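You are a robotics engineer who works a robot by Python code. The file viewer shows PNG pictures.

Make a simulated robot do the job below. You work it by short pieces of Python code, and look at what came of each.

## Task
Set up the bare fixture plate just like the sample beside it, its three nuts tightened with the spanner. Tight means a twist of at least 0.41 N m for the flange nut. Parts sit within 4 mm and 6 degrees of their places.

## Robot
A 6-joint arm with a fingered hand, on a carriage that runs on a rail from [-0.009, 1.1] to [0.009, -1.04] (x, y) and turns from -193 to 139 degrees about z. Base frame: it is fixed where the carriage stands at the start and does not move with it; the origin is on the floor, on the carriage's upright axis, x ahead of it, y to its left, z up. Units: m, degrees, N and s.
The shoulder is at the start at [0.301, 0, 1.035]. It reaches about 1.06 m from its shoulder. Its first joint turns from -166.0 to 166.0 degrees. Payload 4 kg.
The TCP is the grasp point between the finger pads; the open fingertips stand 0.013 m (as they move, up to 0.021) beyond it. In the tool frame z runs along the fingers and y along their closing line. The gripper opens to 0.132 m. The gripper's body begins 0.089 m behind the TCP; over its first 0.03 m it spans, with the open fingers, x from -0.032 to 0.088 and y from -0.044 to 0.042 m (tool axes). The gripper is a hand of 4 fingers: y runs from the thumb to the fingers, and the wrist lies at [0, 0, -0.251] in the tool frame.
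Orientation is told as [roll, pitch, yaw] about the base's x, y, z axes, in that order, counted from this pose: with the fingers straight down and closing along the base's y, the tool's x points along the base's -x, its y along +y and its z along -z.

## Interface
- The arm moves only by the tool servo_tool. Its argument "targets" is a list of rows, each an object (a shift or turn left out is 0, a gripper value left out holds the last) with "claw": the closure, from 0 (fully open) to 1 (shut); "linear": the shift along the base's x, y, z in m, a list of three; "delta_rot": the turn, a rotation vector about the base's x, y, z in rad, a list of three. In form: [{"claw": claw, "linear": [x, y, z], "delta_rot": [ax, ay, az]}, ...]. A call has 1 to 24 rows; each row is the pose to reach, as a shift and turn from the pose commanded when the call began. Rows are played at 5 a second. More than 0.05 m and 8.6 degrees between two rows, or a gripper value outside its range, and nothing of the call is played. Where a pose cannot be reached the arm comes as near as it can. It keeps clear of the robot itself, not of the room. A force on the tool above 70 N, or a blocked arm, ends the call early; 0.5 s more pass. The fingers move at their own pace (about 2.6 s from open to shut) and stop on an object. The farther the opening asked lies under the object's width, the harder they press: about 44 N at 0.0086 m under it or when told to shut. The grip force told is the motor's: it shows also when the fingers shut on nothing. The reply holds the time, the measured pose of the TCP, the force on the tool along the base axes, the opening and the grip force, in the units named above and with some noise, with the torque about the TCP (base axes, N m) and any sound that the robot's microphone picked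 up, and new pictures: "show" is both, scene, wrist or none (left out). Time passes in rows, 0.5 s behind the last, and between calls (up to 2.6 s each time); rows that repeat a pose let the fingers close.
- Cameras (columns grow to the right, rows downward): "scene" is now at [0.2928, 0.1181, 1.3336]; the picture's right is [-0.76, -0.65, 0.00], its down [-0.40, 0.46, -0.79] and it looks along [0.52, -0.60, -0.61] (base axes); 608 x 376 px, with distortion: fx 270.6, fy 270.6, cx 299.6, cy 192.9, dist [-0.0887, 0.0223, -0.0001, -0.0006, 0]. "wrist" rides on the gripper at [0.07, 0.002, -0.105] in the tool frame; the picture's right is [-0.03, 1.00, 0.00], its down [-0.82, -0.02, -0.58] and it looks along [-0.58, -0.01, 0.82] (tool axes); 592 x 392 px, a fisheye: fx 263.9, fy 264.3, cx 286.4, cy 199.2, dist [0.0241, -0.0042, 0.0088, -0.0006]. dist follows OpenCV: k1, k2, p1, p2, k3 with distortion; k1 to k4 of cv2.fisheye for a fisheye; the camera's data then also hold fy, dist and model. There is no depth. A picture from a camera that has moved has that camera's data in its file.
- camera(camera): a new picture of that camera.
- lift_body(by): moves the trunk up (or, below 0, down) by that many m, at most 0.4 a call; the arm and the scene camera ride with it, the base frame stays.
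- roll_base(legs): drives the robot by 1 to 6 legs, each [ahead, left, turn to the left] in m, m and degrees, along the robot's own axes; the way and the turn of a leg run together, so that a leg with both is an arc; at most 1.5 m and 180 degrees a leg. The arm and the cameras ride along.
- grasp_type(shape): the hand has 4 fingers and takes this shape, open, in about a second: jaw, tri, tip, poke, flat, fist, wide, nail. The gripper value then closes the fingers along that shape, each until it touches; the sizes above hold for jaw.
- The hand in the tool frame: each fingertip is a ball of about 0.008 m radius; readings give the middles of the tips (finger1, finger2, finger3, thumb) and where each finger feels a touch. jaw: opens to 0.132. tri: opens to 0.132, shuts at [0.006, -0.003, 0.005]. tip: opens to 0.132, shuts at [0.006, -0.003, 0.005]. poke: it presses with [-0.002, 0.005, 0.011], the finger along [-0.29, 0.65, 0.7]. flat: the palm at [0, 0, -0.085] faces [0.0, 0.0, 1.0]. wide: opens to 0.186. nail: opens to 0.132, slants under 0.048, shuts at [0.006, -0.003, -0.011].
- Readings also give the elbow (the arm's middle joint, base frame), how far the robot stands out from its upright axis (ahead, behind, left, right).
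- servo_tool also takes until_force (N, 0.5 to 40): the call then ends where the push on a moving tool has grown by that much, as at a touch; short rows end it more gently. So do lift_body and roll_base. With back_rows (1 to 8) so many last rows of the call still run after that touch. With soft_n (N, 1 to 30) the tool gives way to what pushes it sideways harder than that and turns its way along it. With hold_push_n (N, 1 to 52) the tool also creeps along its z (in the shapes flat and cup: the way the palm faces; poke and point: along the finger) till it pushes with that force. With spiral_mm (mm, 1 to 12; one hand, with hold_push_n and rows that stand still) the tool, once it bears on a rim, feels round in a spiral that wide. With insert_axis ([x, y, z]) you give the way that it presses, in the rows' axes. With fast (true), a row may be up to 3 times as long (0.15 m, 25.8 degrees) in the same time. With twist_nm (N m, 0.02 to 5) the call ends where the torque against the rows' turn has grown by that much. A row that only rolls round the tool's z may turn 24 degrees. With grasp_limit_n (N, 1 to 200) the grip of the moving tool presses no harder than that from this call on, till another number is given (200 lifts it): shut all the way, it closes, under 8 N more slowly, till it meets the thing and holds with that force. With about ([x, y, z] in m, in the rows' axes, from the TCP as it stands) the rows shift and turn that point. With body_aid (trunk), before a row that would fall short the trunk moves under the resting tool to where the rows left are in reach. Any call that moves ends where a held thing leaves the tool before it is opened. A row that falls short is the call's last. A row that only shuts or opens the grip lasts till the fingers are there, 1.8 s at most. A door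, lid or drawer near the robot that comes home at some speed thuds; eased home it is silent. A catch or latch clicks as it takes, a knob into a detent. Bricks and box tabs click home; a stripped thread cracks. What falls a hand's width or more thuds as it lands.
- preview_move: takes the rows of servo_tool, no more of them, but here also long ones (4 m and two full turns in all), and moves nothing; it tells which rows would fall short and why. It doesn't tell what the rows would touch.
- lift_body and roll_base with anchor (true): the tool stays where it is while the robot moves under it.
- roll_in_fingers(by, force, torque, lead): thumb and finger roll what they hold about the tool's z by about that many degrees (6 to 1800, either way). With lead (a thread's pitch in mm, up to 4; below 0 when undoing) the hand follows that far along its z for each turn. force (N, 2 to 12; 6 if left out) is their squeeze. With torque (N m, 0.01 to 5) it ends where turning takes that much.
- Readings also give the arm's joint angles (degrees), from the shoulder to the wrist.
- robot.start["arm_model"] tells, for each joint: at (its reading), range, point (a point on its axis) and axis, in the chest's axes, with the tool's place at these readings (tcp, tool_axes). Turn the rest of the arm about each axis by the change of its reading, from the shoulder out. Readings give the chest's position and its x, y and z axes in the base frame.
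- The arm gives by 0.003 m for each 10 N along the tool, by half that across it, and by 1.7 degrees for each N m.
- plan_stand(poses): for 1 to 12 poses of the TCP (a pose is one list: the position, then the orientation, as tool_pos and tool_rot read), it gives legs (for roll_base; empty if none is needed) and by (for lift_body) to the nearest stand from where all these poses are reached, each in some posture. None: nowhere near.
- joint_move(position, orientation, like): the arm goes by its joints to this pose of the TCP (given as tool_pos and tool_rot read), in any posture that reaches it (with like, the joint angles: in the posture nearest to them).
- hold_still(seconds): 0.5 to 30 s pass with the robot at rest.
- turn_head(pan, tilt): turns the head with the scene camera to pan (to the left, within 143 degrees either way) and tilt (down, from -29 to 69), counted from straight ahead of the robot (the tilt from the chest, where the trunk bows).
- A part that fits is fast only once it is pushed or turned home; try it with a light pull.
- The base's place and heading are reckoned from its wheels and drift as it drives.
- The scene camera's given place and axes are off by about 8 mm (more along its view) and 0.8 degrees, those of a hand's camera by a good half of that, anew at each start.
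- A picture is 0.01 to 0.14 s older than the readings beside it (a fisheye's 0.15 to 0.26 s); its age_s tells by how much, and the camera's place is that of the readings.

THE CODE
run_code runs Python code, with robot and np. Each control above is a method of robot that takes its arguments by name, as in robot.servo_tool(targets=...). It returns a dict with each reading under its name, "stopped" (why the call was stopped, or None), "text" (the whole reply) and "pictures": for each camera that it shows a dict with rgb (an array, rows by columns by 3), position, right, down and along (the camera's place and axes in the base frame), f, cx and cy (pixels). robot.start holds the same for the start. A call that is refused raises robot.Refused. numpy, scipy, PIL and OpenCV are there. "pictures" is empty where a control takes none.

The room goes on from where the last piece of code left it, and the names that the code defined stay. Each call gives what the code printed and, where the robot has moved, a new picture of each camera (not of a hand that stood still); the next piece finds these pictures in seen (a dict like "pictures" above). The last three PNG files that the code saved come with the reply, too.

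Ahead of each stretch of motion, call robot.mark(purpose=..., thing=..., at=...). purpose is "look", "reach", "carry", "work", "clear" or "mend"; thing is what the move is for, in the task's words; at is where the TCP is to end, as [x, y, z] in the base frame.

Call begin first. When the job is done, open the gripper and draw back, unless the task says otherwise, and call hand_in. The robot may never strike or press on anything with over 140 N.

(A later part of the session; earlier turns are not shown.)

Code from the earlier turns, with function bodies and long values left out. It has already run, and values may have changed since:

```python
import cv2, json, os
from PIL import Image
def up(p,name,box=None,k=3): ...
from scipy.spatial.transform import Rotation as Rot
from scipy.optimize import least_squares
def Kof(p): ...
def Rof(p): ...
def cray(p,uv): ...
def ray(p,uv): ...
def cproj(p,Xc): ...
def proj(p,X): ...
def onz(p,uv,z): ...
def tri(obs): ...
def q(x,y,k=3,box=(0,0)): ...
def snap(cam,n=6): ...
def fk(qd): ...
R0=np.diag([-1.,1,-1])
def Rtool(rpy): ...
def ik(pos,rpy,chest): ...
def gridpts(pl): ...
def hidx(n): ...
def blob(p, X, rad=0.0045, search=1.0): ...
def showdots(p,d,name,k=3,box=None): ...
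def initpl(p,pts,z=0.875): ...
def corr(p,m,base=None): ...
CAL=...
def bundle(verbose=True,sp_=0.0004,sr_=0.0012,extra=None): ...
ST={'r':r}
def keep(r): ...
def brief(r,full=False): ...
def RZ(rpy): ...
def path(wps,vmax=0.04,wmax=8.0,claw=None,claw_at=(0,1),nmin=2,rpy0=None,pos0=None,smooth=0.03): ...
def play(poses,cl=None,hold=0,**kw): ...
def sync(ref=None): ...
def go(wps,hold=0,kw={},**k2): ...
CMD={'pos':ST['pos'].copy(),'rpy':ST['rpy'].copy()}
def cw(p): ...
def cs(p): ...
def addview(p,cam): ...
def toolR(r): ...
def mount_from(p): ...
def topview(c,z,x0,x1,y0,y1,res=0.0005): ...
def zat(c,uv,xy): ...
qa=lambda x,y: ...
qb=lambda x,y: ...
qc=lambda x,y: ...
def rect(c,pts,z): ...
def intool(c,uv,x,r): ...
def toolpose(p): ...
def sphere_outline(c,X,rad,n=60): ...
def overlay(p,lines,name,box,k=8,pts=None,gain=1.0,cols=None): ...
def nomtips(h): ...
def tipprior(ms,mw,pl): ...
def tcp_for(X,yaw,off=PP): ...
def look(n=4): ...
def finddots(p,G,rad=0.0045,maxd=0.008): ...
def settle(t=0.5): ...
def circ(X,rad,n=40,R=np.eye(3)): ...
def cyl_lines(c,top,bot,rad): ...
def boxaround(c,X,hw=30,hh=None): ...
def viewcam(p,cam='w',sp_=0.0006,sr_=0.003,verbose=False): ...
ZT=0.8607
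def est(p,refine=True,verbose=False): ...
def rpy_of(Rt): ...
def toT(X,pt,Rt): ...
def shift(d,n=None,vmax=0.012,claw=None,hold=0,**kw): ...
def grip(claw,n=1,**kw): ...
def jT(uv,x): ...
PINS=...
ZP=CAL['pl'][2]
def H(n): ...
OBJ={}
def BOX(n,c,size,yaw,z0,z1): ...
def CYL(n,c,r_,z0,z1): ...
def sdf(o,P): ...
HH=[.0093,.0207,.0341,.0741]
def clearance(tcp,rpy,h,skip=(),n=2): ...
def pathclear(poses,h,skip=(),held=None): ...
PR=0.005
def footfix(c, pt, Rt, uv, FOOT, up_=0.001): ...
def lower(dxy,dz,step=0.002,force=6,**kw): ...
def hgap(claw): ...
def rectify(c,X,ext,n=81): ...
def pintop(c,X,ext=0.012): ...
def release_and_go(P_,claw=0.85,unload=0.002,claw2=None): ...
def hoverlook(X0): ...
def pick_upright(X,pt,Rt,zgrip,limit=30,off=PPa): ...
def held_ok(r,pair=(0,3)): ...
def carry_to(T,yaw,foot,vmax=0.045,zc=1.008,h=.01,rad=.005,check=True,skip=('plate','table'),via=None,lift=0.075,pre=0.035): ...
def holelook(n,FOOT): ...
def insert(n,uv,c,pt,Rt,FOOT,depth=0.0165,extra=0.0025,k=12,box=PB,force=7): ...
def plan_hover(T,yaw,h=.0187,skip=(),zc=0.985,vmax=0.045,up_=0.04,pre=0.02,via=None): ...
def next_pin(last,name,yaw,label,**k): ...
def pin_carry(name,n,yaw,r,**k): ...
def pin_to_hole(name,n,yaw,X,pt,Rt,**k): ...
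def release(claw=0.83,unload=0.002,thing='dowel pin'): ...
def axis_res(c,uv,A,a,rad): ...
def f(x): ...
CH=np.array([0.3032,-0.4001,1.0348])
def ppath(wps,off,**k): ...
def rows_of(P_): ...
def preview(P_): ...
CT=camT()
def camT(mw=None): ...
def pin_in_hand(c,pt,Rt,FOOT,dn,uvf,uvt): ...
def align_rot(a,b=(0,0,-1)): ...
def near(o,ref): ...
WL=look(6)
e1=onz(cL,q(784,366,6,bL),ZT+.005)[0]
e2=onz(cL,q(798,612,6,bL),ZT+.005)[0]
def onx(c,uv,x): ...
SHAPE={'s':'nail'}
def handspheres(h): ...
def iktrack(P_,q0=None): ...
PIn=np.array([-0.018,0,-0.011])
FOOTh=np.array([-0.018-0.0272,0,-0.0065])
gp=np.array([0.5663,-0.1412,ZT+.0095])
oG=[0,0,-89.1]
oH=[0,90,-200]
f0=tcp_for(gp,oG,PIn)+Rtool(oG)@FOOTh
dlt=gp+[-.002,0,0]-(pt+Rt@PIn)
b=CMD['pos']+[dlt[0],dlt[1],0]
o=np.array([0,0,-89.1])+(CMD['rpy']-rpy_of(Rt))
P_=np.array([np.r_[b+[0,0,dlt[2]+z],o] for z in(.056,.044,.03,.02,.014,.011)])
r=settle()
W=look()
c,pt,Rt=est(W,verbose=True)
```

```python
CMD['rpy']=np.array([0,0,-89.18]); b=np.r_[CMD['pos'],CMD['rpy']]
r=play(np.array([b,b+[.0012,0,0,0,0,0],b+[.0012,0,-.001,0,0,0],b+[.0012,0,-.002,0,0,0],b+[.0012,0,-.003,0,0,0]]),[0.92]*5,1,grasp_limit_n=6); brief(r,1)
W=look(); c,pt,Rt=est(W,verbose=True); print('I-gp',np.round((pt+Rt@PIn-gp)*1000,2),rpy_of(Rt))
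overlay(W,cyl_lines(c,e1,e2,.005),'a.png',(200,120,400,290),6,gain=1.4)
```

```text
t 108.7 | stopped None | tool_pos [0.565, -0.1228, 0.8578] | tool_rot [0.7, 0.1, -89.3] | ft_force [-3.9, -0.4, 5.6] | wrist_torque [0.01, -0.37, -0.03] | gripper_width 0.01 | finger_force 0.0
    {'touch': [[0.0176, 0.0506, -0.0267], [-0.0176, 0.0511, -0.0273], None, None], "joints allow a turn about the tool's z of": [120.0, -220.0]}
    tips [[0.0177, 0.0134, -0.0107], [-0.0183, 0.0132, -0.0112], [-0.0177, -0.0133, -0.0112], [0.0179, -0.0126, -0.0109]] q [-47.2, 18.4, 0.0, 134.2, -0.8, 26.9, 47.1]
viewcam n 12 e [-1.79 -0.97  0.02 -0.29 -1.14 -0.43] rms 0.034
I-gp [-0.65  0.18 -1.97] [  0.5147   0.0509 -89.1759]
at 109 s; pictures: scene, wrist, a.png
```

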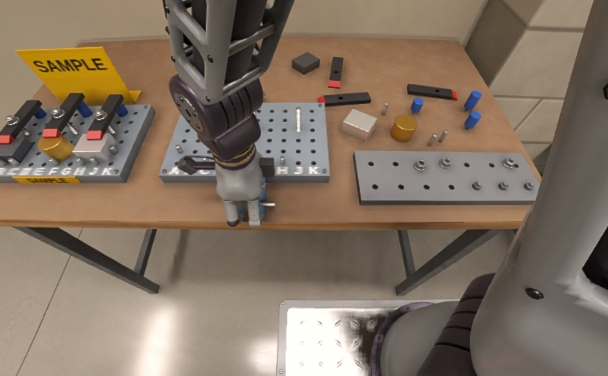

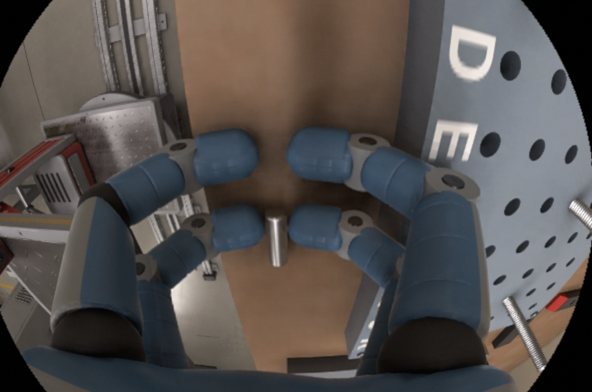

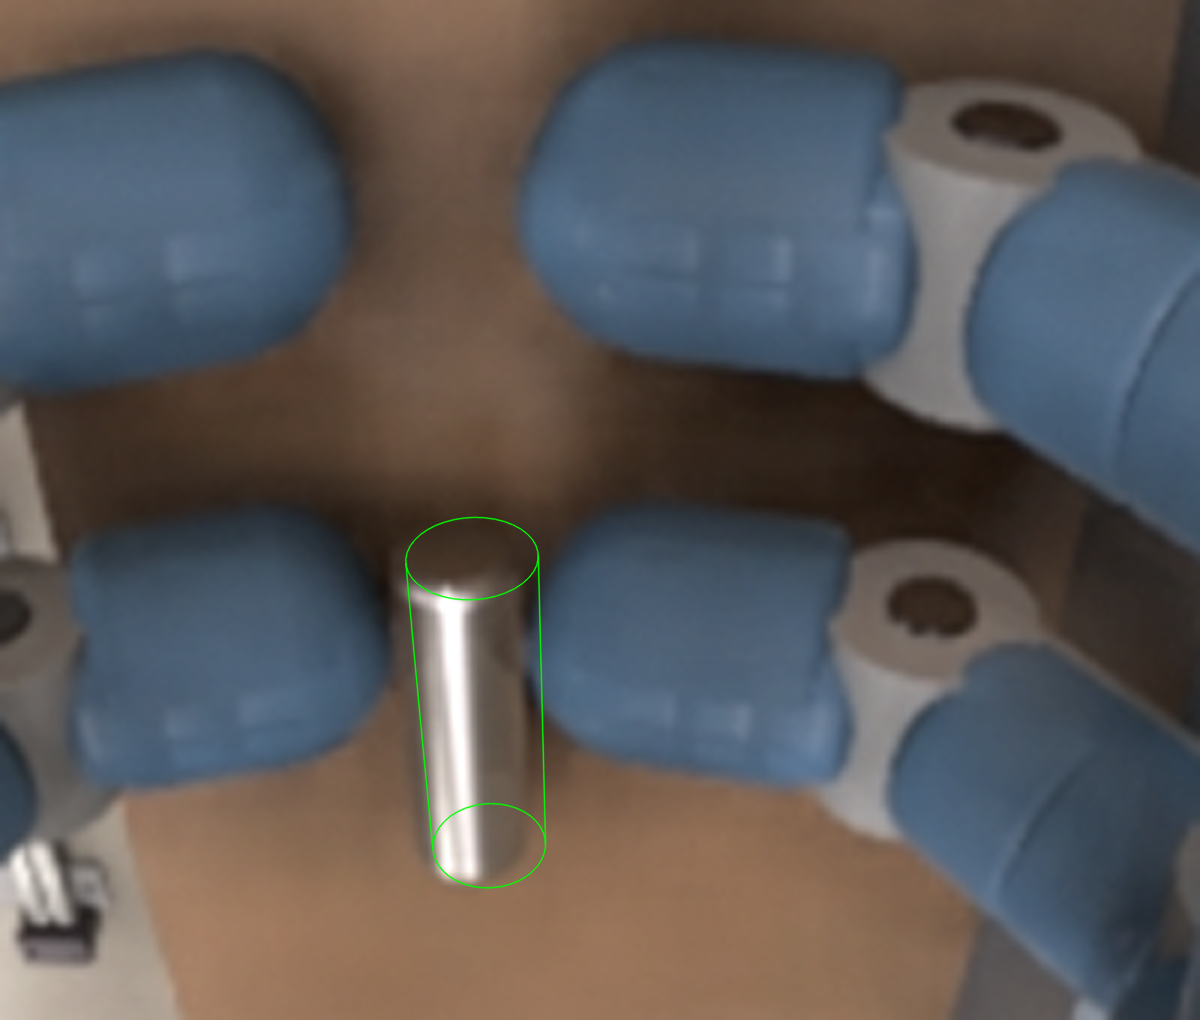

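```python
r=grip(1.0,n=3,grasp_limit_n=10); brief(r,1)
if r.get('touch') is None or r['touch'][2] is None: r=settle(); brief(r,1)
W=look(); a=overlay(W,[],None,(225,180,330,290),8,gain=1.4)
assert r['touch'][2] is not None
b=np.r_[CMD['pos'],CMD['rpy']]
r=play(np.array([b+[-.001,0,z,0,0,0] for z in(.003,.008,.015,.023,.03,.034)]),None,1); brief(r,1)
W=look(); b=overlay(W,[],None,(225,180,330,290),8,gain=1.4); Image.fromarray(np.hstack([a,b])).save('a.png')
```

```text
t 110.0 | stopped None | tool_pos [0.5657, -0.1223, 0.857] | tool_rot [0.3, 0.0, -89.1] | ft_force [-1.0, -0.1, 1.3] | wrist_torque [-0.04, -0.07, -0.03] | gripper_width 0.0019 | finger_force 10.4
    {'mean force': [-2.01, -0.33, 3.26], 'touch': [None, [-0.0173, 0.004, -0.0097], [-0.0195, -0.0054, -0.0084], None], "joints allow a turn about the tool's z of": [120.0, -220.0]}
    tips [[0.0178, 0.0054, -0.0133], [-0.0178, 0.0083, -0.0109], [-0.0181, -0.0108, -0.0115], [0.0177, -0.0063, -0.0119]] q [-47.0, 18.7, 0.0, 134.0, -0.4, 27.2, 46.5]
t 111.6 | stopped None | tool_pos [0.5645, -0.1228, 0.8898] | tool_rot [0.2, 0.1, -89.1] | ft_force [0.4, 0.1, -0.3] | wrist_torque [0.0, 0.03, 0.0] | gripper_width 0.0018 | finger_force 9.6
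    {'touch': [None, [-0.0175, 0.0041, -0.0089], [-0.0188, -0.0049, -0.009], None], "joints allow a turn about the tool's z of": [120.0, -220.0]}
    tips [[0.0178, 0.0054, -0.0133], [-0.0178, 0.0083, -0.0109], [-0.0181, -0.0108, -0.0115], [0.0177, -0.0063, -0.0119]] q [-47.0, 14.3, 0.0, 132.9, -0.1, 32.6, 46.2]
at 112 s; pictures: scene, wrist, a.png
```

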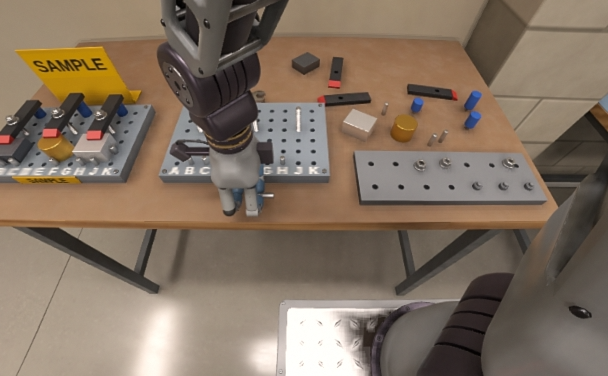

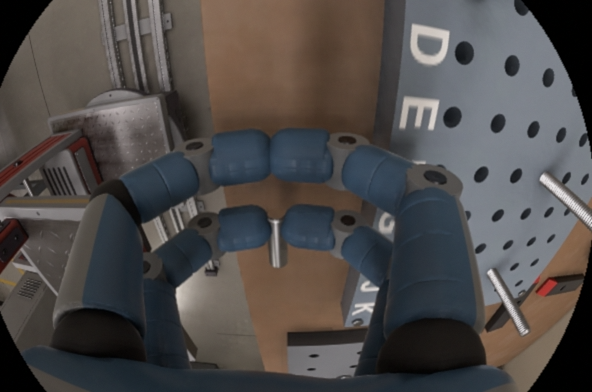

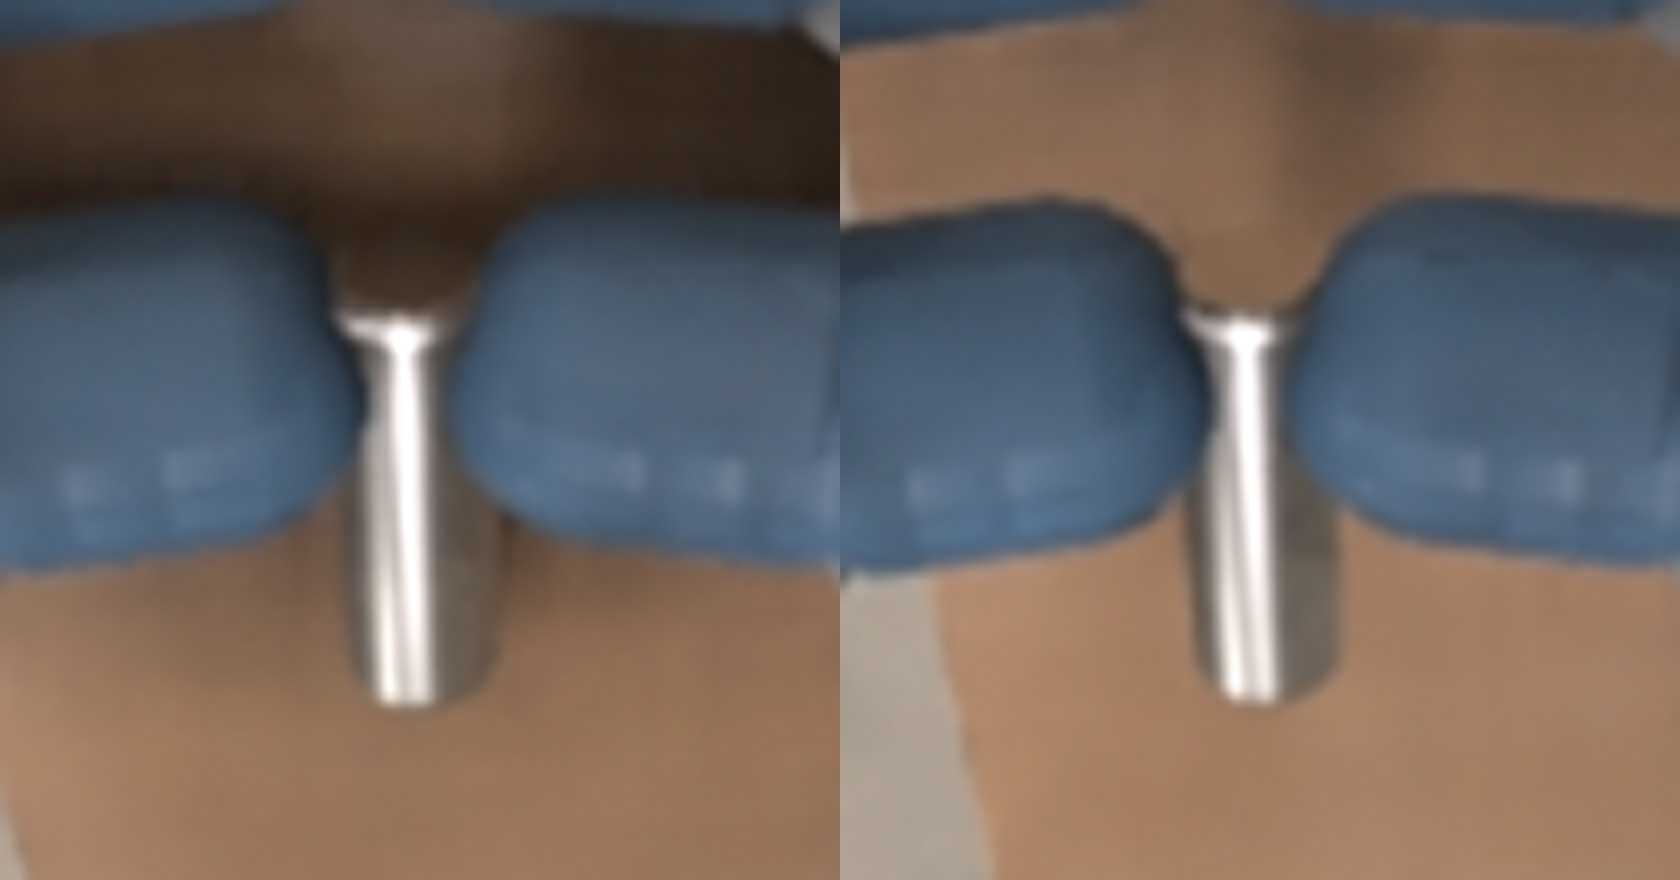

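```python
OBJ.pop('p1',None)
bb=(225,180,330,290)
def onTz(uv,z):
    d=ray(CT,uv)[0]; return CT['position']+d*(z-CT['position'][2])/d[2]
zA=-0.0085
eT=onTz(q(398,268,8,bb),zA); eF=onTz(q(425,655,8,bb),zA); print(eT,eF,np.linalg.norm(eT-eF))
dnh=(eF-eT)/np.linalg.norm(eF-eT); FOOTh=eF+dnh*0.001; print(dnh,FOOTh)
overlay(W,cyl_lines(CT,eT,eF,.005),'a.png',bb,8,gain=1.4)
Rend=align_rot(Rtool([0,90,-198])@dnh).as_matrix()@Rtool([0,90,-198])
def eul(R): 
    import warnings
    with warnings.catch_warnings():
        warnings.simplefilter('ignore'); return Rot.from_matrix(R@R0.T).as_euler('xyz',degrees=True)
Pend=np.r_[H('F1')+[0,0,.006]-Rend@FOOTh,eul(Rend)]
q0=np.array(r['joint angles']); qe=iktrack([Pend],[-73,44,0,133,-87,90,-93])[0]; print(qe)
n=26; sN=np.linspace(0,1,n+1)[1:]; sN=0.75*sN+0.25*(sN*sN*(3-2*sN))
x0=q0[[0,1,3,4,5,6]]; f0=CMD['pos']+Rtool(CMD['rpy'])@FOOTh; f1=H('F1')+[0,0,.006]
Rs=[fk(np.insert(x0+(qe-x0)*s_,2,0))[1] for s_ in sN]; fixR=Rot.from_matrix(Rend@Rs[-1].T).as_rotvec()
P_=[]
for s_,R in zip(sN,Rs):
    R=Rot.from_rotvec(fixR*s_).as_matrix()@R
    f=f0+(f1-f0)*np.array([min(1,s_*1.15),min(1,s_*1.15),s_])+np.array([0,0,0.045*np.sin(np.pi*s_**0.8)**0.7 if s_<1 else 0])
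    P_.append(np.r_[f-R@FOOTh,eul(R)])
P_=np.array(P_); print(iktrack(P_)[::2])
print('steps',np.round(np.linalg.norm(np.diff(P_[:,:3],axis=0),axis=1).max(),3),max(np.degrees((RZ(a[3:])*RZ(b[3:]).inv()).magnitude()) for a,b in zip(P_[:-1],P_[1:])))
print([clearance(P[:3],P[3:],.01,(),1)[0] for P in P_[::2]])
preview(P_)
```

```text
[-0.012  -0.0012 -0.0085] [-0.0451 -0.0012 -0.0085] 0.03312282072397426
[-1.     -0.0003  0.    ] [-0.0461 -0.0012 -0.0085]
[-73.  44. 135. -89.  90. -91.]
[[-48.  14. 131.  -3.  38.  42.]
 [-51.  15. 128.  -7.  45.  33.]
 [-54.  17. 125. -12.  52.  22.]
 [-57.  20. 123. -17.  59.  10.]
 [-60.  22. 122. -23.  65.  -4.]
 [-62.  24. 122. -30.  70. -17.]
 [-65.  26. 122. -37.  74. -31.]
 [-67.  28. 124. -45.  77. -44.]
 [-68.  31. 125. -53.  79. -56.]
 [-70.  33. 127. -62.  81. -67.]
 [-70.  36. 129. -71.  83. -77.]
 [-71.  39. 131. -79.  86. -84.]
 [-72.  42. 134. -86.  88. -89.]]
steps 0.01 10.650586529317586
[(33.4, 'plate'), (40.9, 'plate'), (45.2, 'plate'), (48.4, 'plate'), (49.7, 'table'), (51.5, 'plate'), (50.2, 'plate'), (46.4, 'plate'), (41.5, 'plate'), (36.9, 'plate'), (34.3, 'plate'), (32.5, 'plate'), (26.6, 'table')]
would fall short: row 18, 19, 20, 21, 22, 23, 24 (row 18: joint 3 at its end (1 is at the shoulder); short by 0.002 m and 127.0 degrees; another posture of the arm reaches the last pose; with body_aid the robot looks for a place from which the rows are in reach)
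fingertips at the last pose, as now bent (base frame): [[0.64, -0.125, 0.955], [0.641, -0.13, 0.919], [0.647, -0.112, 0.919], [0.644, -0.115, 0.955]]
at 112 s; pictures: scene, wrist, a.png
```

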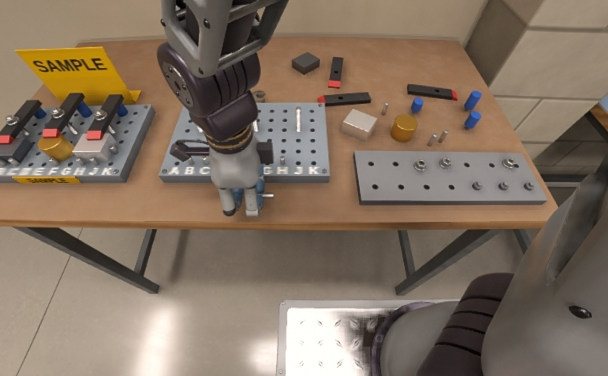

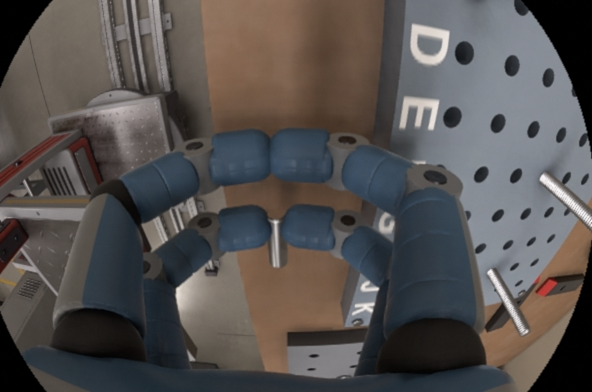

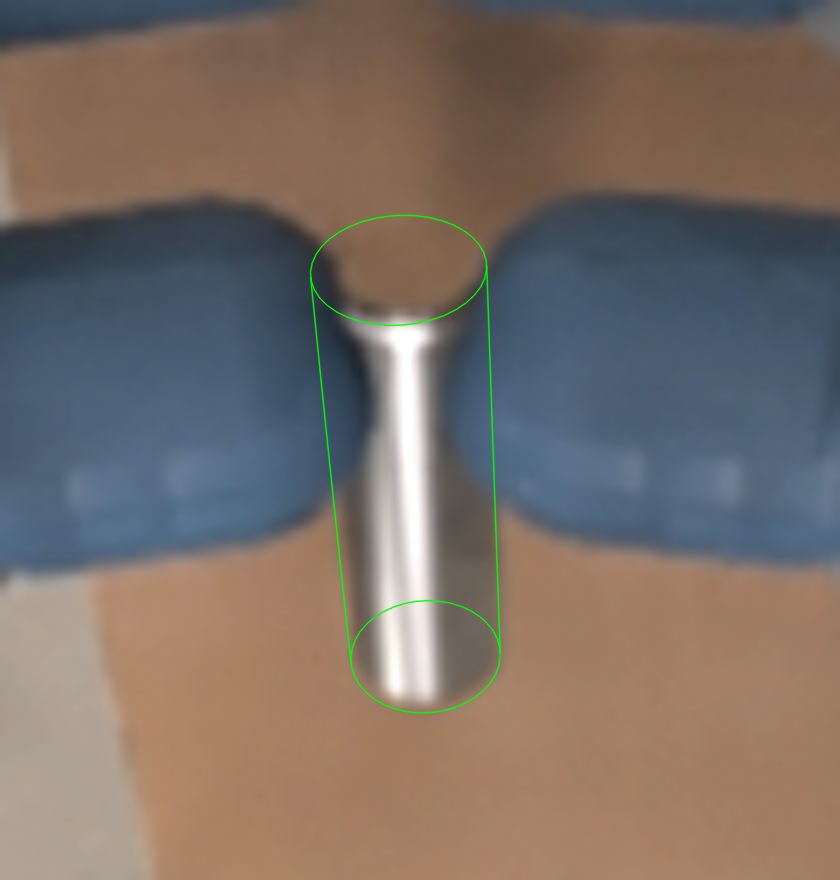

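```python
n=35; sN=np.linspace(0,1,n+1)[1:]; sN=0.75*sN+0.25*(sN*sN*(3-2*sN))
Rs=[fk(np.insert(x0+(qe-x0)*s_,2,0))[1] for s_ in sN]; fixR=Rot.from_matrix(Rend@Rs[-1].T).as_rotvec()
P_=[]
for s_,R in zip(sN,Rs):
    R=Rot.from_rotvec(fixR*s_).as_matrix()@R
    f=f0+(f1-f0)*np.array([min(1,s_*1.15),min(1,s_*1.15),s_])+np.array([0,0,0.025*np.sin(np.pi*s_**0.8)**0.7 if s_<0.9999 else 0])
    P_.append(np.r_[f-R@FOOTh,eul(R)])
P_=np.array(P_)
print(max(np.degrees((RZ(a[3:])*RZ(b[3:]).inv()).magnitude()) for a,b in zip(P_[:-1],P_[1:])),min(clearance(P[:3],P[3:],.01,(),1)[0] for P in P_))
preview(P_[:18])
robot.mark(purpose='mend',thing='dowel pin from the bench into hole F1',at=list(P_[-1][:3]))
r=play(P_[:18]); brief(r,1); assert r['touch'][1] is not None and not r['stopped']
preview(P_[18:])
```

```text
7.912597129455397 (16.9, 'table')
every row is in reach
fingertips at the last pose, as now bent (base frame): [[0.554, -0.167, 0.925], [0.584, -0.148, 0.916], [0.592, -0.157, 0.931], [0.559, -0.173, 0.933]]
t 116.1 | stopped None | tool_pos [0.5754, -0.1679, 0.919] | tool_rot [-51.4, 7.9, 30.7] | ft_force [0.6, 0.1, -0.3] | wrist_torque [-0.01, 0.01, -0.02] | gripper_width 0.0018 | finger_force 9.7
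    {'touch': [None, [-0.018, 0.0046, -0.0088], [-0.0184, -0.0049, -0.0087], None], "joints allow a turn about the tool's z of": [200.0, -140.0]}
    tips [[0.0178, 0.0054, -0.0133], [-0.0178, 0.0083, -0.0109], [-0.0181, -0.0108, -0.0115], [0.0177, -0.0063, -0.0119]] q [-65.3, 29.0, 0.0, 122.7, -38.6, 72.5, -32.2]
every row is in reach
fingertips at the last pose, as now bent (base frame): [[0.64, -0.125, 0.955], [0.641, -0.13, 0.919], [0.646, -0.112, 0.919], [0.644, -0.115, 0.955]]
at 116 s; pictures: scene, wrist
```

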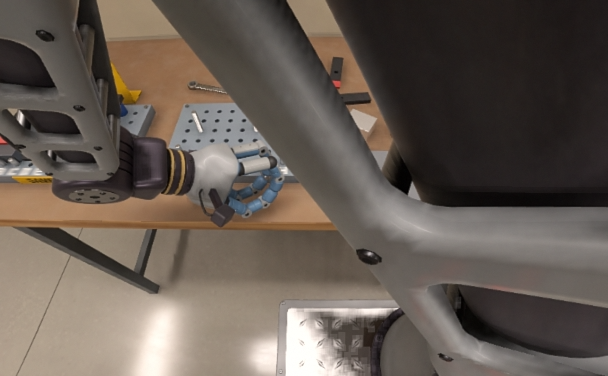

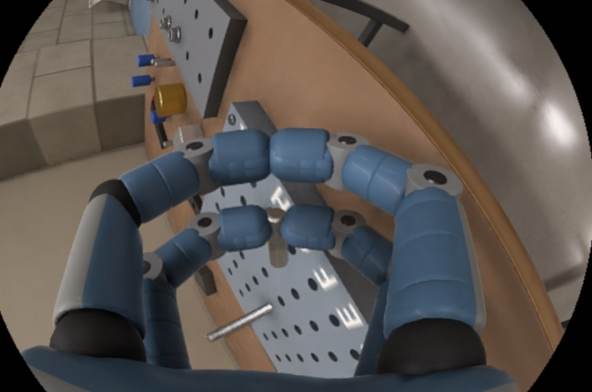

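```python
r=play(P_[18:]); r=settle(); brief(r,1)
WH=look(6); cH,pt,Rt=est(WH,verbose=True); F=pt+Rt@FOOTh; print('foot-hole',np.round((F-H('F1'))*1000,2),Rt@dnh)
L=cyl_lines(CT,eT,eF,PR)+[proj(cH,circ(H('F1'),.0051))]
a=overlay(WH,L,None,(240,195,315,295),10,gain=1.3,cols=[(0,255,0)]*4+[(255,0,0)]); b=overlay(WH,[],None,(240,195,315,295),10,gain=1.3); Image.fromarray(np.hstack([a,b])).save('a.png')
```

```text
t 120.6 | stopped None | tool_pos [0.6539, -0.1255, 0.9366] | tool_rot [50.2, 89.9, -147.7] | ft_force [-0.6, 0.1, -0.5] | wrist_torque [0.01, 0.02, 0.02] | gripper_width 0.0018 | finger_force 10.5
    {'mean force': [-0.2, 0.2, -0.11], 'touch': [None, [-0.0177, 0.0045, -0.0074], [-0.0195, -0.0048, -0.008], None]}
    tips [[0.0178, 0.0054, -0.0133], [-0.0178, 0.0083, -0.0109], [-0.0181, -0.0108, -0.0115], [0.0177, -0.0063, -0.0119]] q [-72.7, 44.0, 0.0, 134.7, -89.4, 89.9, -91.4]
foot-hole [ 1.07 -1.38  4.92] [-0.0021 -0.0013 -1.    ]
at 121 s; pictures: scene, wrist, a.png
```

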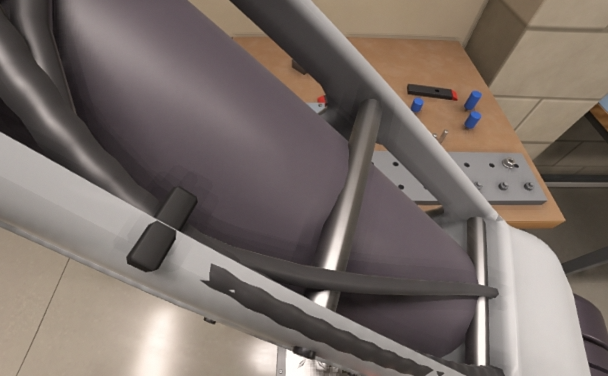

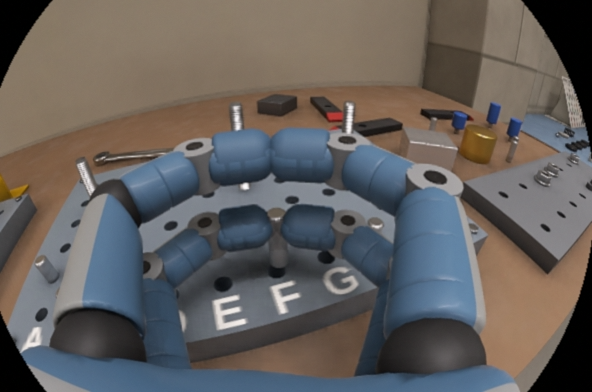

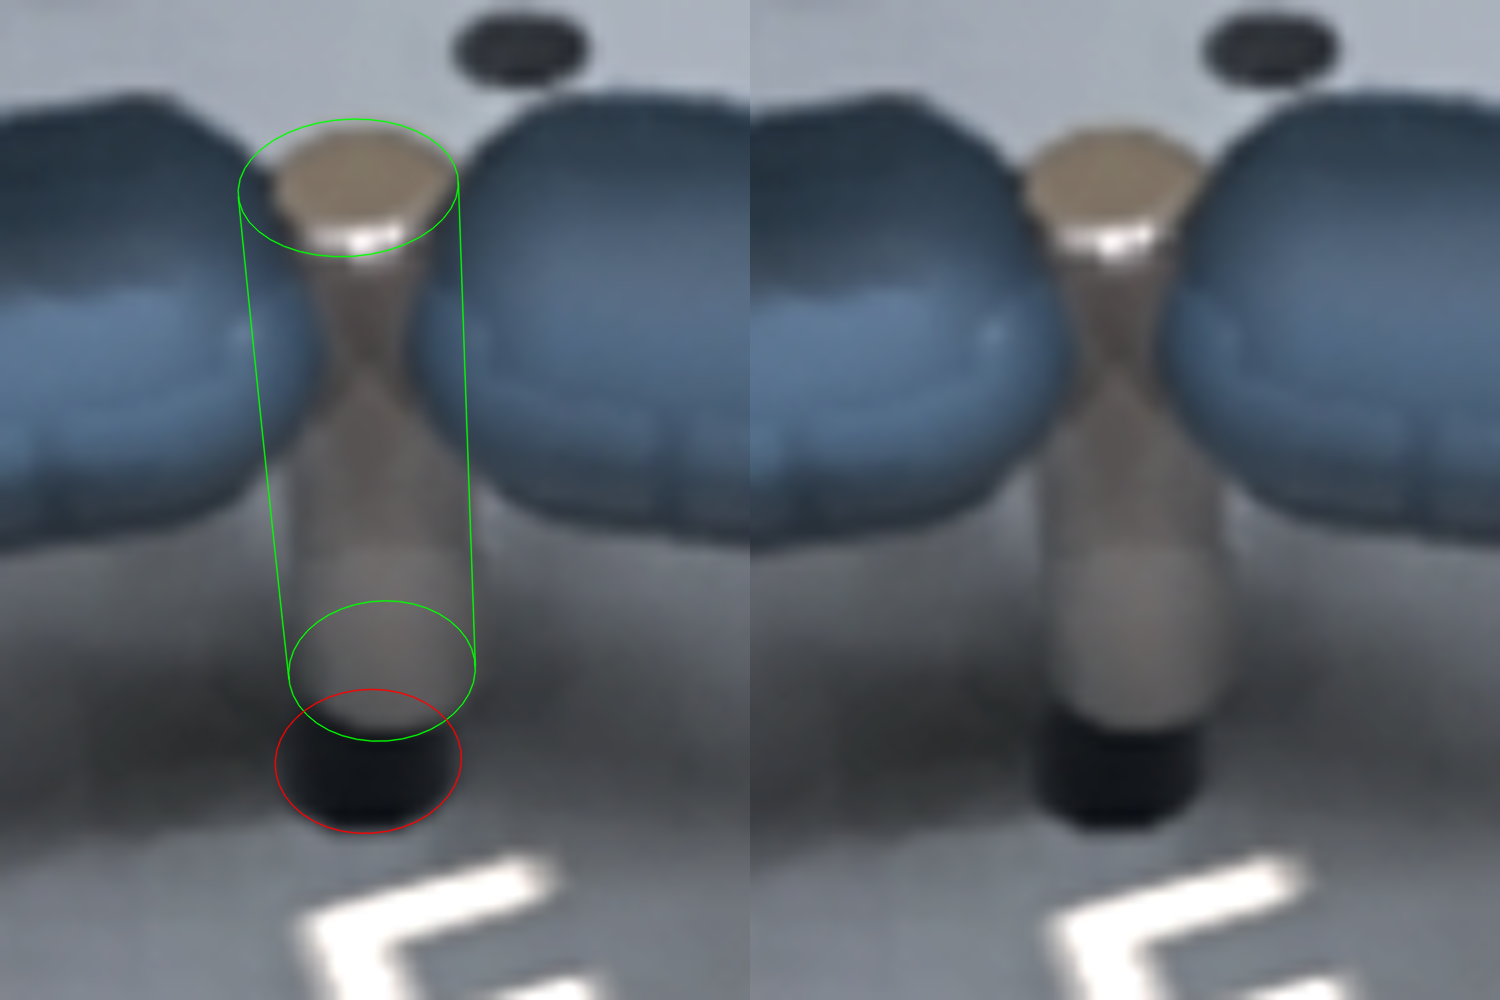

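```python
def blob2(p,X,rad=0.005):
    g=p['rgb'].astype(np.float32).mean(2); n=41; ext=rad*1.7; c=np.array(X,float)
    for it in range(4):
        u=np.linspace(-ext,ext,n); gx,gy=np.meshgrid(u,u)
        uv=proj(p,np.c_[c[0]+gx.ravel(),c[1]+gy.ravel(),np.full(n*n,c[2])]).astype(np.float32)
        if uv.min()<1 or uv[:,0].max()>g.shape[1]-2 or uv[:,1].max()>g.shape[0]-2: return None
        im=cv2.remap(g,uv[:,0].reshape(n,n),uv[:,1].reshape(n,n),cv2.INTER_LINEAR); rr=np.hypot(gx,gy)
        m=(rr>rad*1.3)&(rr<rad*1.7); A=np.c_[np.ones(m.sum()),gx[m],gy[m]]; co=np.linalg.lstsq(A,im[m],rcond=None)[0]; bg=co[0]+co[1]*gx+co[2]*gy
        rel=im/np.maximum(bg,1); lo=np.median(rel[rr<rad*.6]); w=np.clip((1-rel)/(1-lo+1e-6)-0.3,0,0.4)*(rr<rad*1.5)
        if w.sum()<1: return None
        c=c+np.array([(w*gx).sum(),(w*gy).sum(),0])/w.sum()
    if lo>0.62 or rel[m].std()>0.09: return None
    area=(((1-rel)/(1-lo)>0.5)&(rr<rad*1.5)).sum()*(u[1]-u[0])**2
    return proj(p,c)[0],np.sqrt(area/np.pi),c
def finddots2(c,maxd=0.004):
    out={}
    for i,X in enumerate(gridpts(CAL['pl'])):
        b=blob2(c,X)
        if b is not None and np.linalg.norm(b[2]-X)<maxd and 0.0045<b[1]<0.0054: out[i]=b
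    return out
def viewcam(p,cam='w',sp_=0.0008,sr_=0.002,verbose=False,extra=None):
    c=cw(p) if cam=='w' else cs(p); G=gridpts(CAL['pl']); d=finddots2(c) if cam=='w' else finddots(c,G,rad=0.0048,maxd=0.006)
    if len(d)<3:
        if verbose: print('viewcam: only',len(d))
        return c,0
    idx=list(d); uv=np.array([d[i][0] for i in idx])
    f=lambda e: np.r_[((proj(corr(c,e),G[idx])-uv)/0.12).ravel(),e/np.r_[[sp_]*3,[sr_]*3]]
    o=least_squares(f,np.zeros(6),x_scale=.001,loss='soft_l1',f_scale=1.5)
    if verbose: print('viewcam n',len(d),'e',np.round(o.x*1000,2),'rms',round(o.fun[:-6].std()*.12,3))
    if np.abs(o.x[:3]).max()>0.004 or np.abs(o.x[3:]).max()>0.012: return c,0
    return corr(c,o.x),len(d)
showdots(WH,finddots2(cw(WH)),'a.png',3)
cH,pt,Rt=est(WH,verbose=True)
bh=(240,195,315,295)
def onTx(uv,x):
    d=ray(CT,uv)[0]; return CT['position']+d*(x-CT['position'][0])/d[0]
eT2=onTx(q(365,190,10,bh),eT[0]-.0003); eF2=onTx(q(393,661,10,bh),eF[0]-.0003); print(eT2,eF2)
dnh=(eF2-eT2)/np.linalg.norm(eF2-eT2); FOOTh=eF2+dnh*.001
print('foot-hole',np.round((pt+Rt@FOOTh-H('F1'))*1000,2),Rt@dnh)
```

```text
viewcam n 5 e [ 0.04 -0.46 -0.82 -1.18  1.29  0.49] rms 0.064
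[-0.0123 -0.0004 -0.0085] [-0.0454 -0.0006 -0.0077]
foot-hole [ 1.13 -2.24  5.35] [ 0.0217 -0.0036 -0.9998]
at 121 s; pictures: a.png
```

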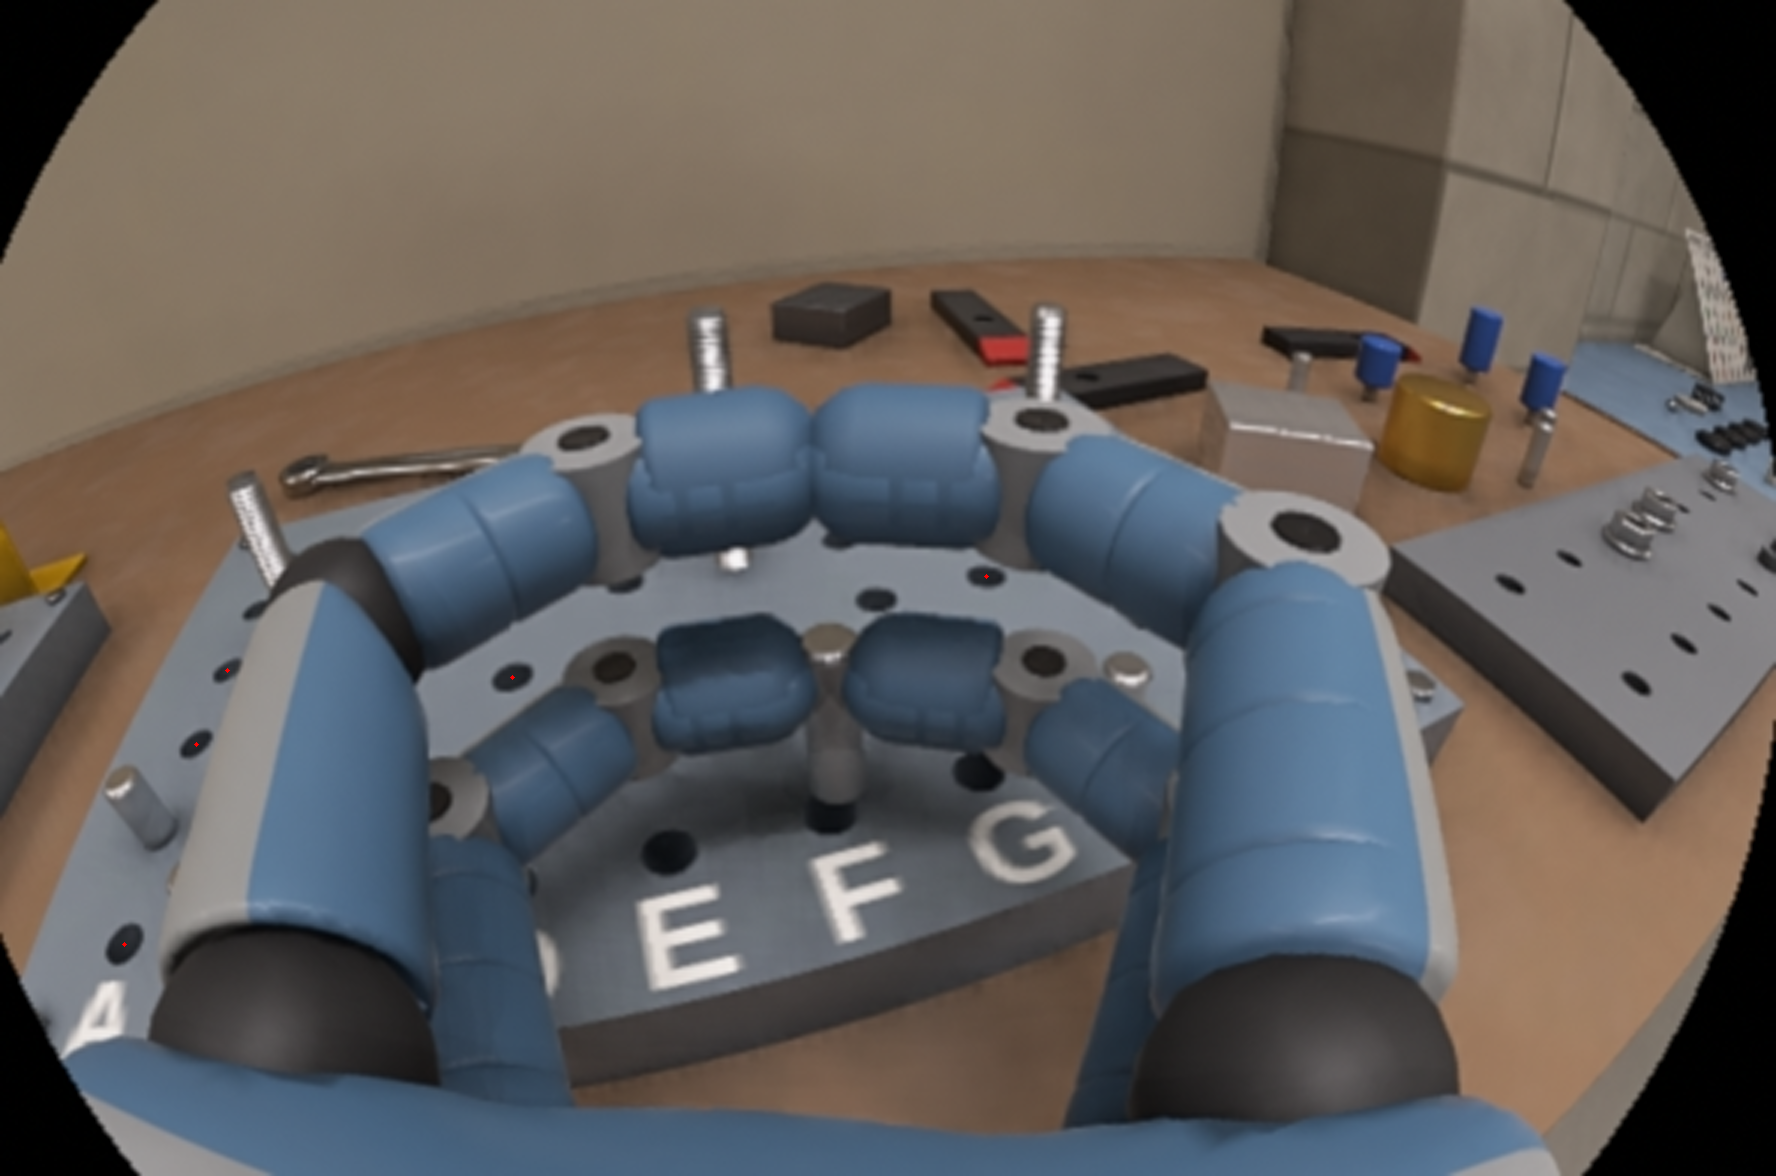

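```python
dlt=H('F1')-(pt+Rt@FOOTh)+[0.0001,0,0]; b=np.r_[CMD['pos'],CMD['rpy']]
zs=[.003,.002,.0015,0,-.0012,-.003,-.005,-.007,-.008]
r=play(np.array([b+np.r_[dlt+[0,0,z],0,0,0] for z in zs]),None,1,until_force=2.5); brief(r)
r=settle(); brief(r)
W=look(6); c,pt,Rt=est(W,verbose=True); print('foot-hole',np.round((pt+Rt@FOOTh-H('F1'))*1000,2))
L=cyl_lines(CT,eT2,eF2,PR)+[proj(c,circ(H('F1'),.0051))]
a=overlay(W,L,None,bh,10,gain=1.5,cols=[(0,255,0)]*4+[(255,0,0)]); b=overlay(W,[],None,bh,10,gain=1.5); Image.fromarray(np.hstack([a,b])).save('a.png')
```

```text
t 122.8 | stopped None | tool_pos [0.6525, -0.1227, 0.9222] | tool_rot [48.0, 89.9, -150.3] | ft_force [0.4, 0.2, -0.3] | wrist_torque [-0.02, -0.03, -0.01] | gripper_width 0.0018 | finger_force 10.2
    {'touch': [None, [-0.0181, 0.0041, -0.0078], [-0.0196, -0.0051, -0.0077], None], "joints allow a turn about the tool's z of": [260.0, -80.0]}
t 123.3 | stopped None | tool_pos [0.6525, -0.1228, 0.9222] | tool_rot [47.7, 89.9, -150.3] | ft_force [0.1, -0.3, 0.0] | wrist_torque [0.03, 0.0, 0.04] | gripper_width 0.0018 | finger_force 10.5
    {'mean force': [-0.2, -0.41, -0.29], 'touch': [None, [-0.0184, 0.0039, -0.0086], [-0.0186, -0.0041, -0.008], None]}
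viewcam n 8 e [ 0.8   0.12  0.45 -2.2  -0.21  0.56] rms 0.094
foot-hole [ 0.   -0.06 -8.17]
at 123 s; pictures: scene, wrist, a.png
```

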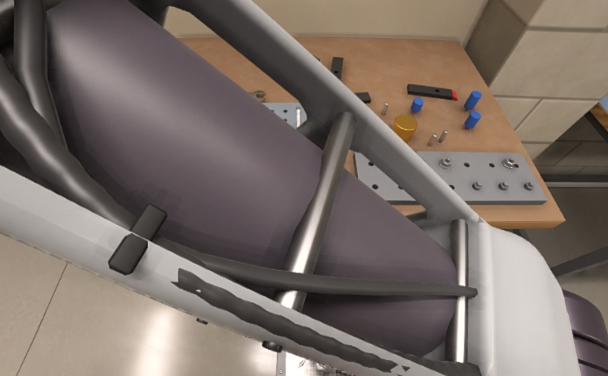

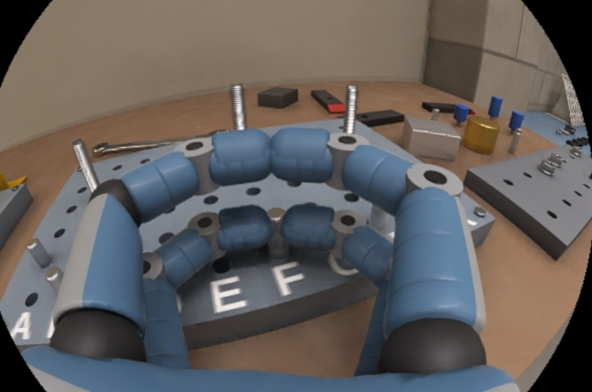

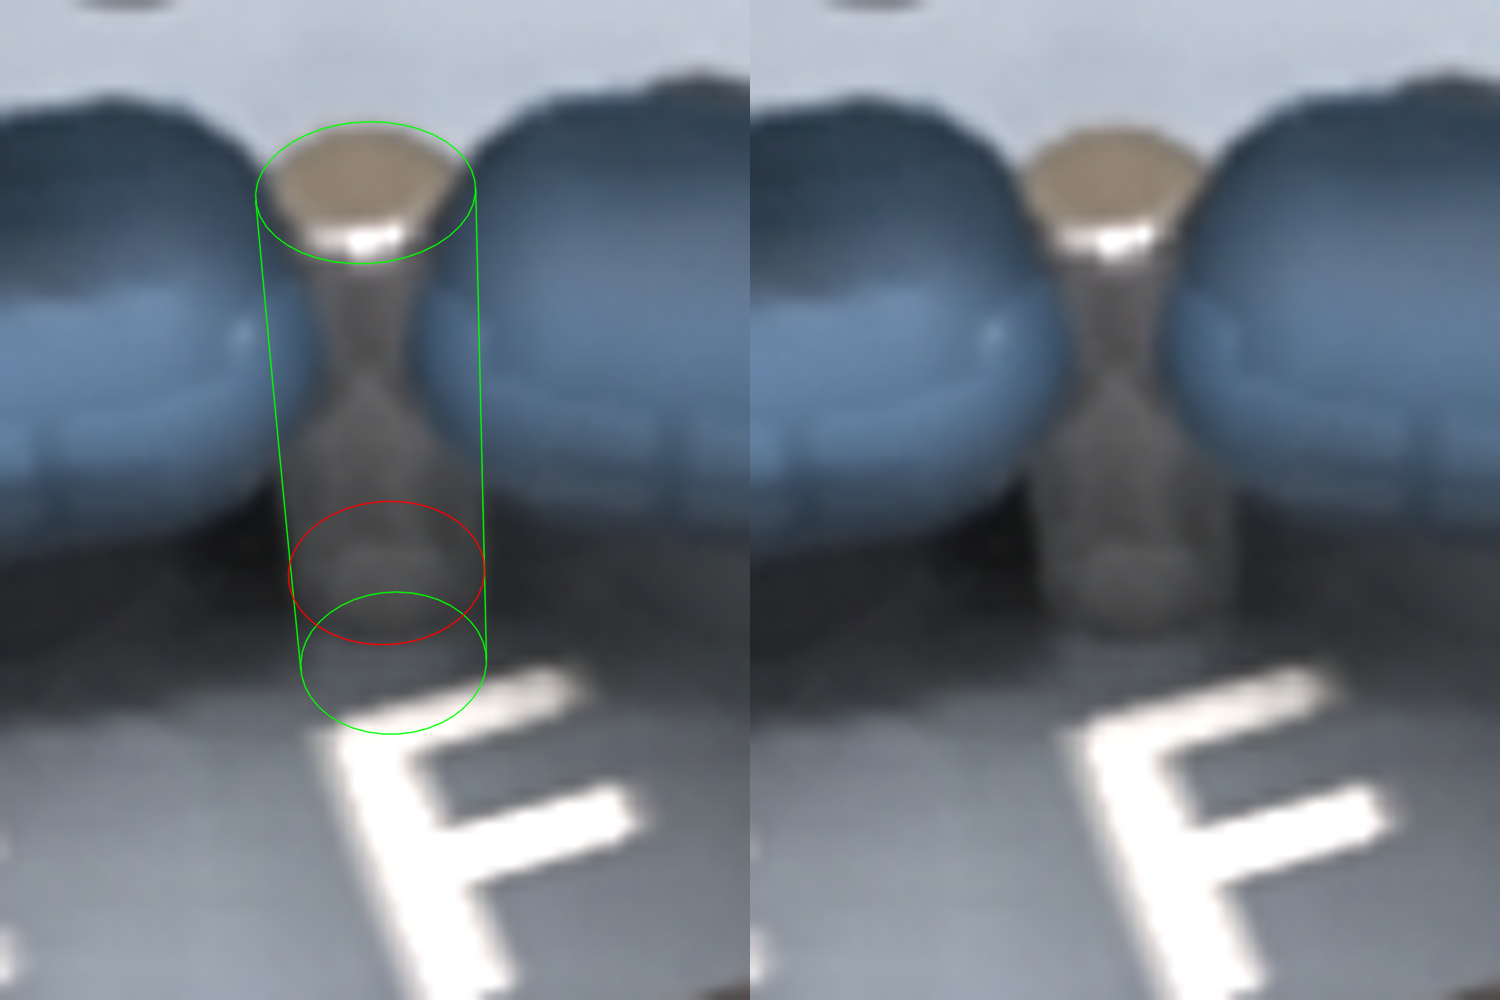

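```python
r=release(claw=0.88,unload=0.0); r=settle()
W=look(6); c,pt,Rt=est(W,verbose=True)
overlay(W,cyl_lines(c,H('F1')+[0,0,.016],H('F1'),.005),'a.png',bh,10,gain=1.5)
CYL('pinF1',H('F1'),.005,ZP,ZP+.018)
SHAPE['s']='tip'
for n in ['E2','J1','K2']:
    print(n,{y:clearance(tcp_for(H(n)+[0,0,.013],y),y,.017,('plate','table'),1)[0] for y in(45,30,15,0,-15,-30,-45,-60,-75,-90,-105,-120,-135,-150,-165,-180)})
    CYL('pin'+n,H(n),.005,ZP,ZP+.018)
for n in ['E2','J1','K2']: del OBJ['pin'+n]
for n in('p5','p7'): print(n,{y:clearance(tcp_for(np.r_[PINS[n][:2],ZT+.028],y),y,.019,(n,'table'),1)[0] for y in(30,15,0,-15,-30,-45,-60,-75,-90)})
print('p6',{y:clearance(tcp_for(np.r_[PINS['p6'][:2],ZT+.028],y),y,.019,('p6','p7','table'),1)[0] for y in(0,-30,-45,-60,-75,-90,-105,-120)})
SHAPE['s']='nail'
```

```text
released t 124.5 0.0148 0.1 None [[0.0178, 0.0164, -0.0106], [-0.018, 0.0166, -0.0113], [-0.0183, -0.0159, -0.0113], [0.018, -0.0157, -0.0117]]
viewcam n 12 e [ 0.72  0.21  0.39 -1.84  0.47  0.77] rms 0.051
E2 {45: (7.6, 'studF4'), 30: (-4.9, 'studF4'), 15: (-2.4, 'studF4'), 0: (9.2, 'studF4'), -15: (8.8, 'pinF1'), -30: (3.3, 'pinF1'), -45: (1.3, 'pinF1'), -60: (3.6, 'pinF1'), -75: (-6.2, 'studF4'), -90: (-5.9, 'pinF1'), -105: (-12.1, 'pinF1'), -120: (-6.4, 'pinF1'), -135: (3.4, 'pinF1'), -150: (-7.0, 'pinF1'), -165: (-12.1, 'pinF1'), -180: (-5.4, 'pinF1')}
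J1 {45: (0.2, 'pinH1'), 30: (0.3, 'pinH1'), 15: (-5.2, 'pinH1'), 0: (-7.2, 'pinH1'), -15: (-4.9, 'pinH1'), -30: (0.7, 'pinH1'), -45: (6.6, 'pinH1'), -60: (11.7, 'pinH1'), -75: (16.1, 'pinH1'), -90: (19.9, 'pinH1'), -105: (15.8, 'pinH1'), -120: (11.4, 'pinH1'), -135: (6.3, 'pinH1'), -150: (0.3, 'pinH1'), -165: (-5.2, 'pinH1'), -180: (-7.2, 'pinH1')}
K2 {45: (1.3, 'pinJ1'), 30: (3.6, 'pinJ1'), 15: (9.2, 'pinJ1'), 0: (8.6, 'studJ4'), -15: (-2.8, 'studJ4'), -30: (-5.4, 'studJ4'), -45: (7.2, 'studJ4'), -60: (5.9, 'studJ4'), -75: (8.1, 'studJ4'), -90: (15.4, 'pinJ1'), -105: (8.8, 'pinJ1'), -120: (3.3, 'pinJ1'), -135: (1.3, 'pinJ1'), -150: (3.6, 'pinJ1'), -165: (3.5, 'pinJ1'), -180: (-5.9, 'pinJ1')}
p5 {30: (13.7, 'strapB'), 15: (9.2, 'strapB'), 0: (8.4, 'strapB'), -15: (13.9, 'strapB'), -30: (7.3, 'heelS'), -45: (6.0, 'heelS'), -60: (4.5, 'brass'), -75: (5.2, 'brass'), -90: (-0.6, 'brass')}
p7 {30: (-7.6, 'p6'), 15: (-7.5, 'p6'), 0: (-2.3, 'p6'), -15: (4.3, 'p6'), -30: (10.3, 'p6'), -45: (15.2, 'p6'), -60: (18.3, 'rack'), -75: (16.6, 'rack'), -90: (14.9, 'p6')}
p6 {0: (-7.4, 'brass'), -30: (-1.9, 'brass'), -45: (-0.1, 'brass'), -60: (5.2, 'brass'), -75: (8.3, 'rack'), -90: (7.7, 'rack'), -105: (4.6, 'rack'), -120: (4.5, 'rack')}
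at 125 s; pictures: scene, wrist, a.png
```

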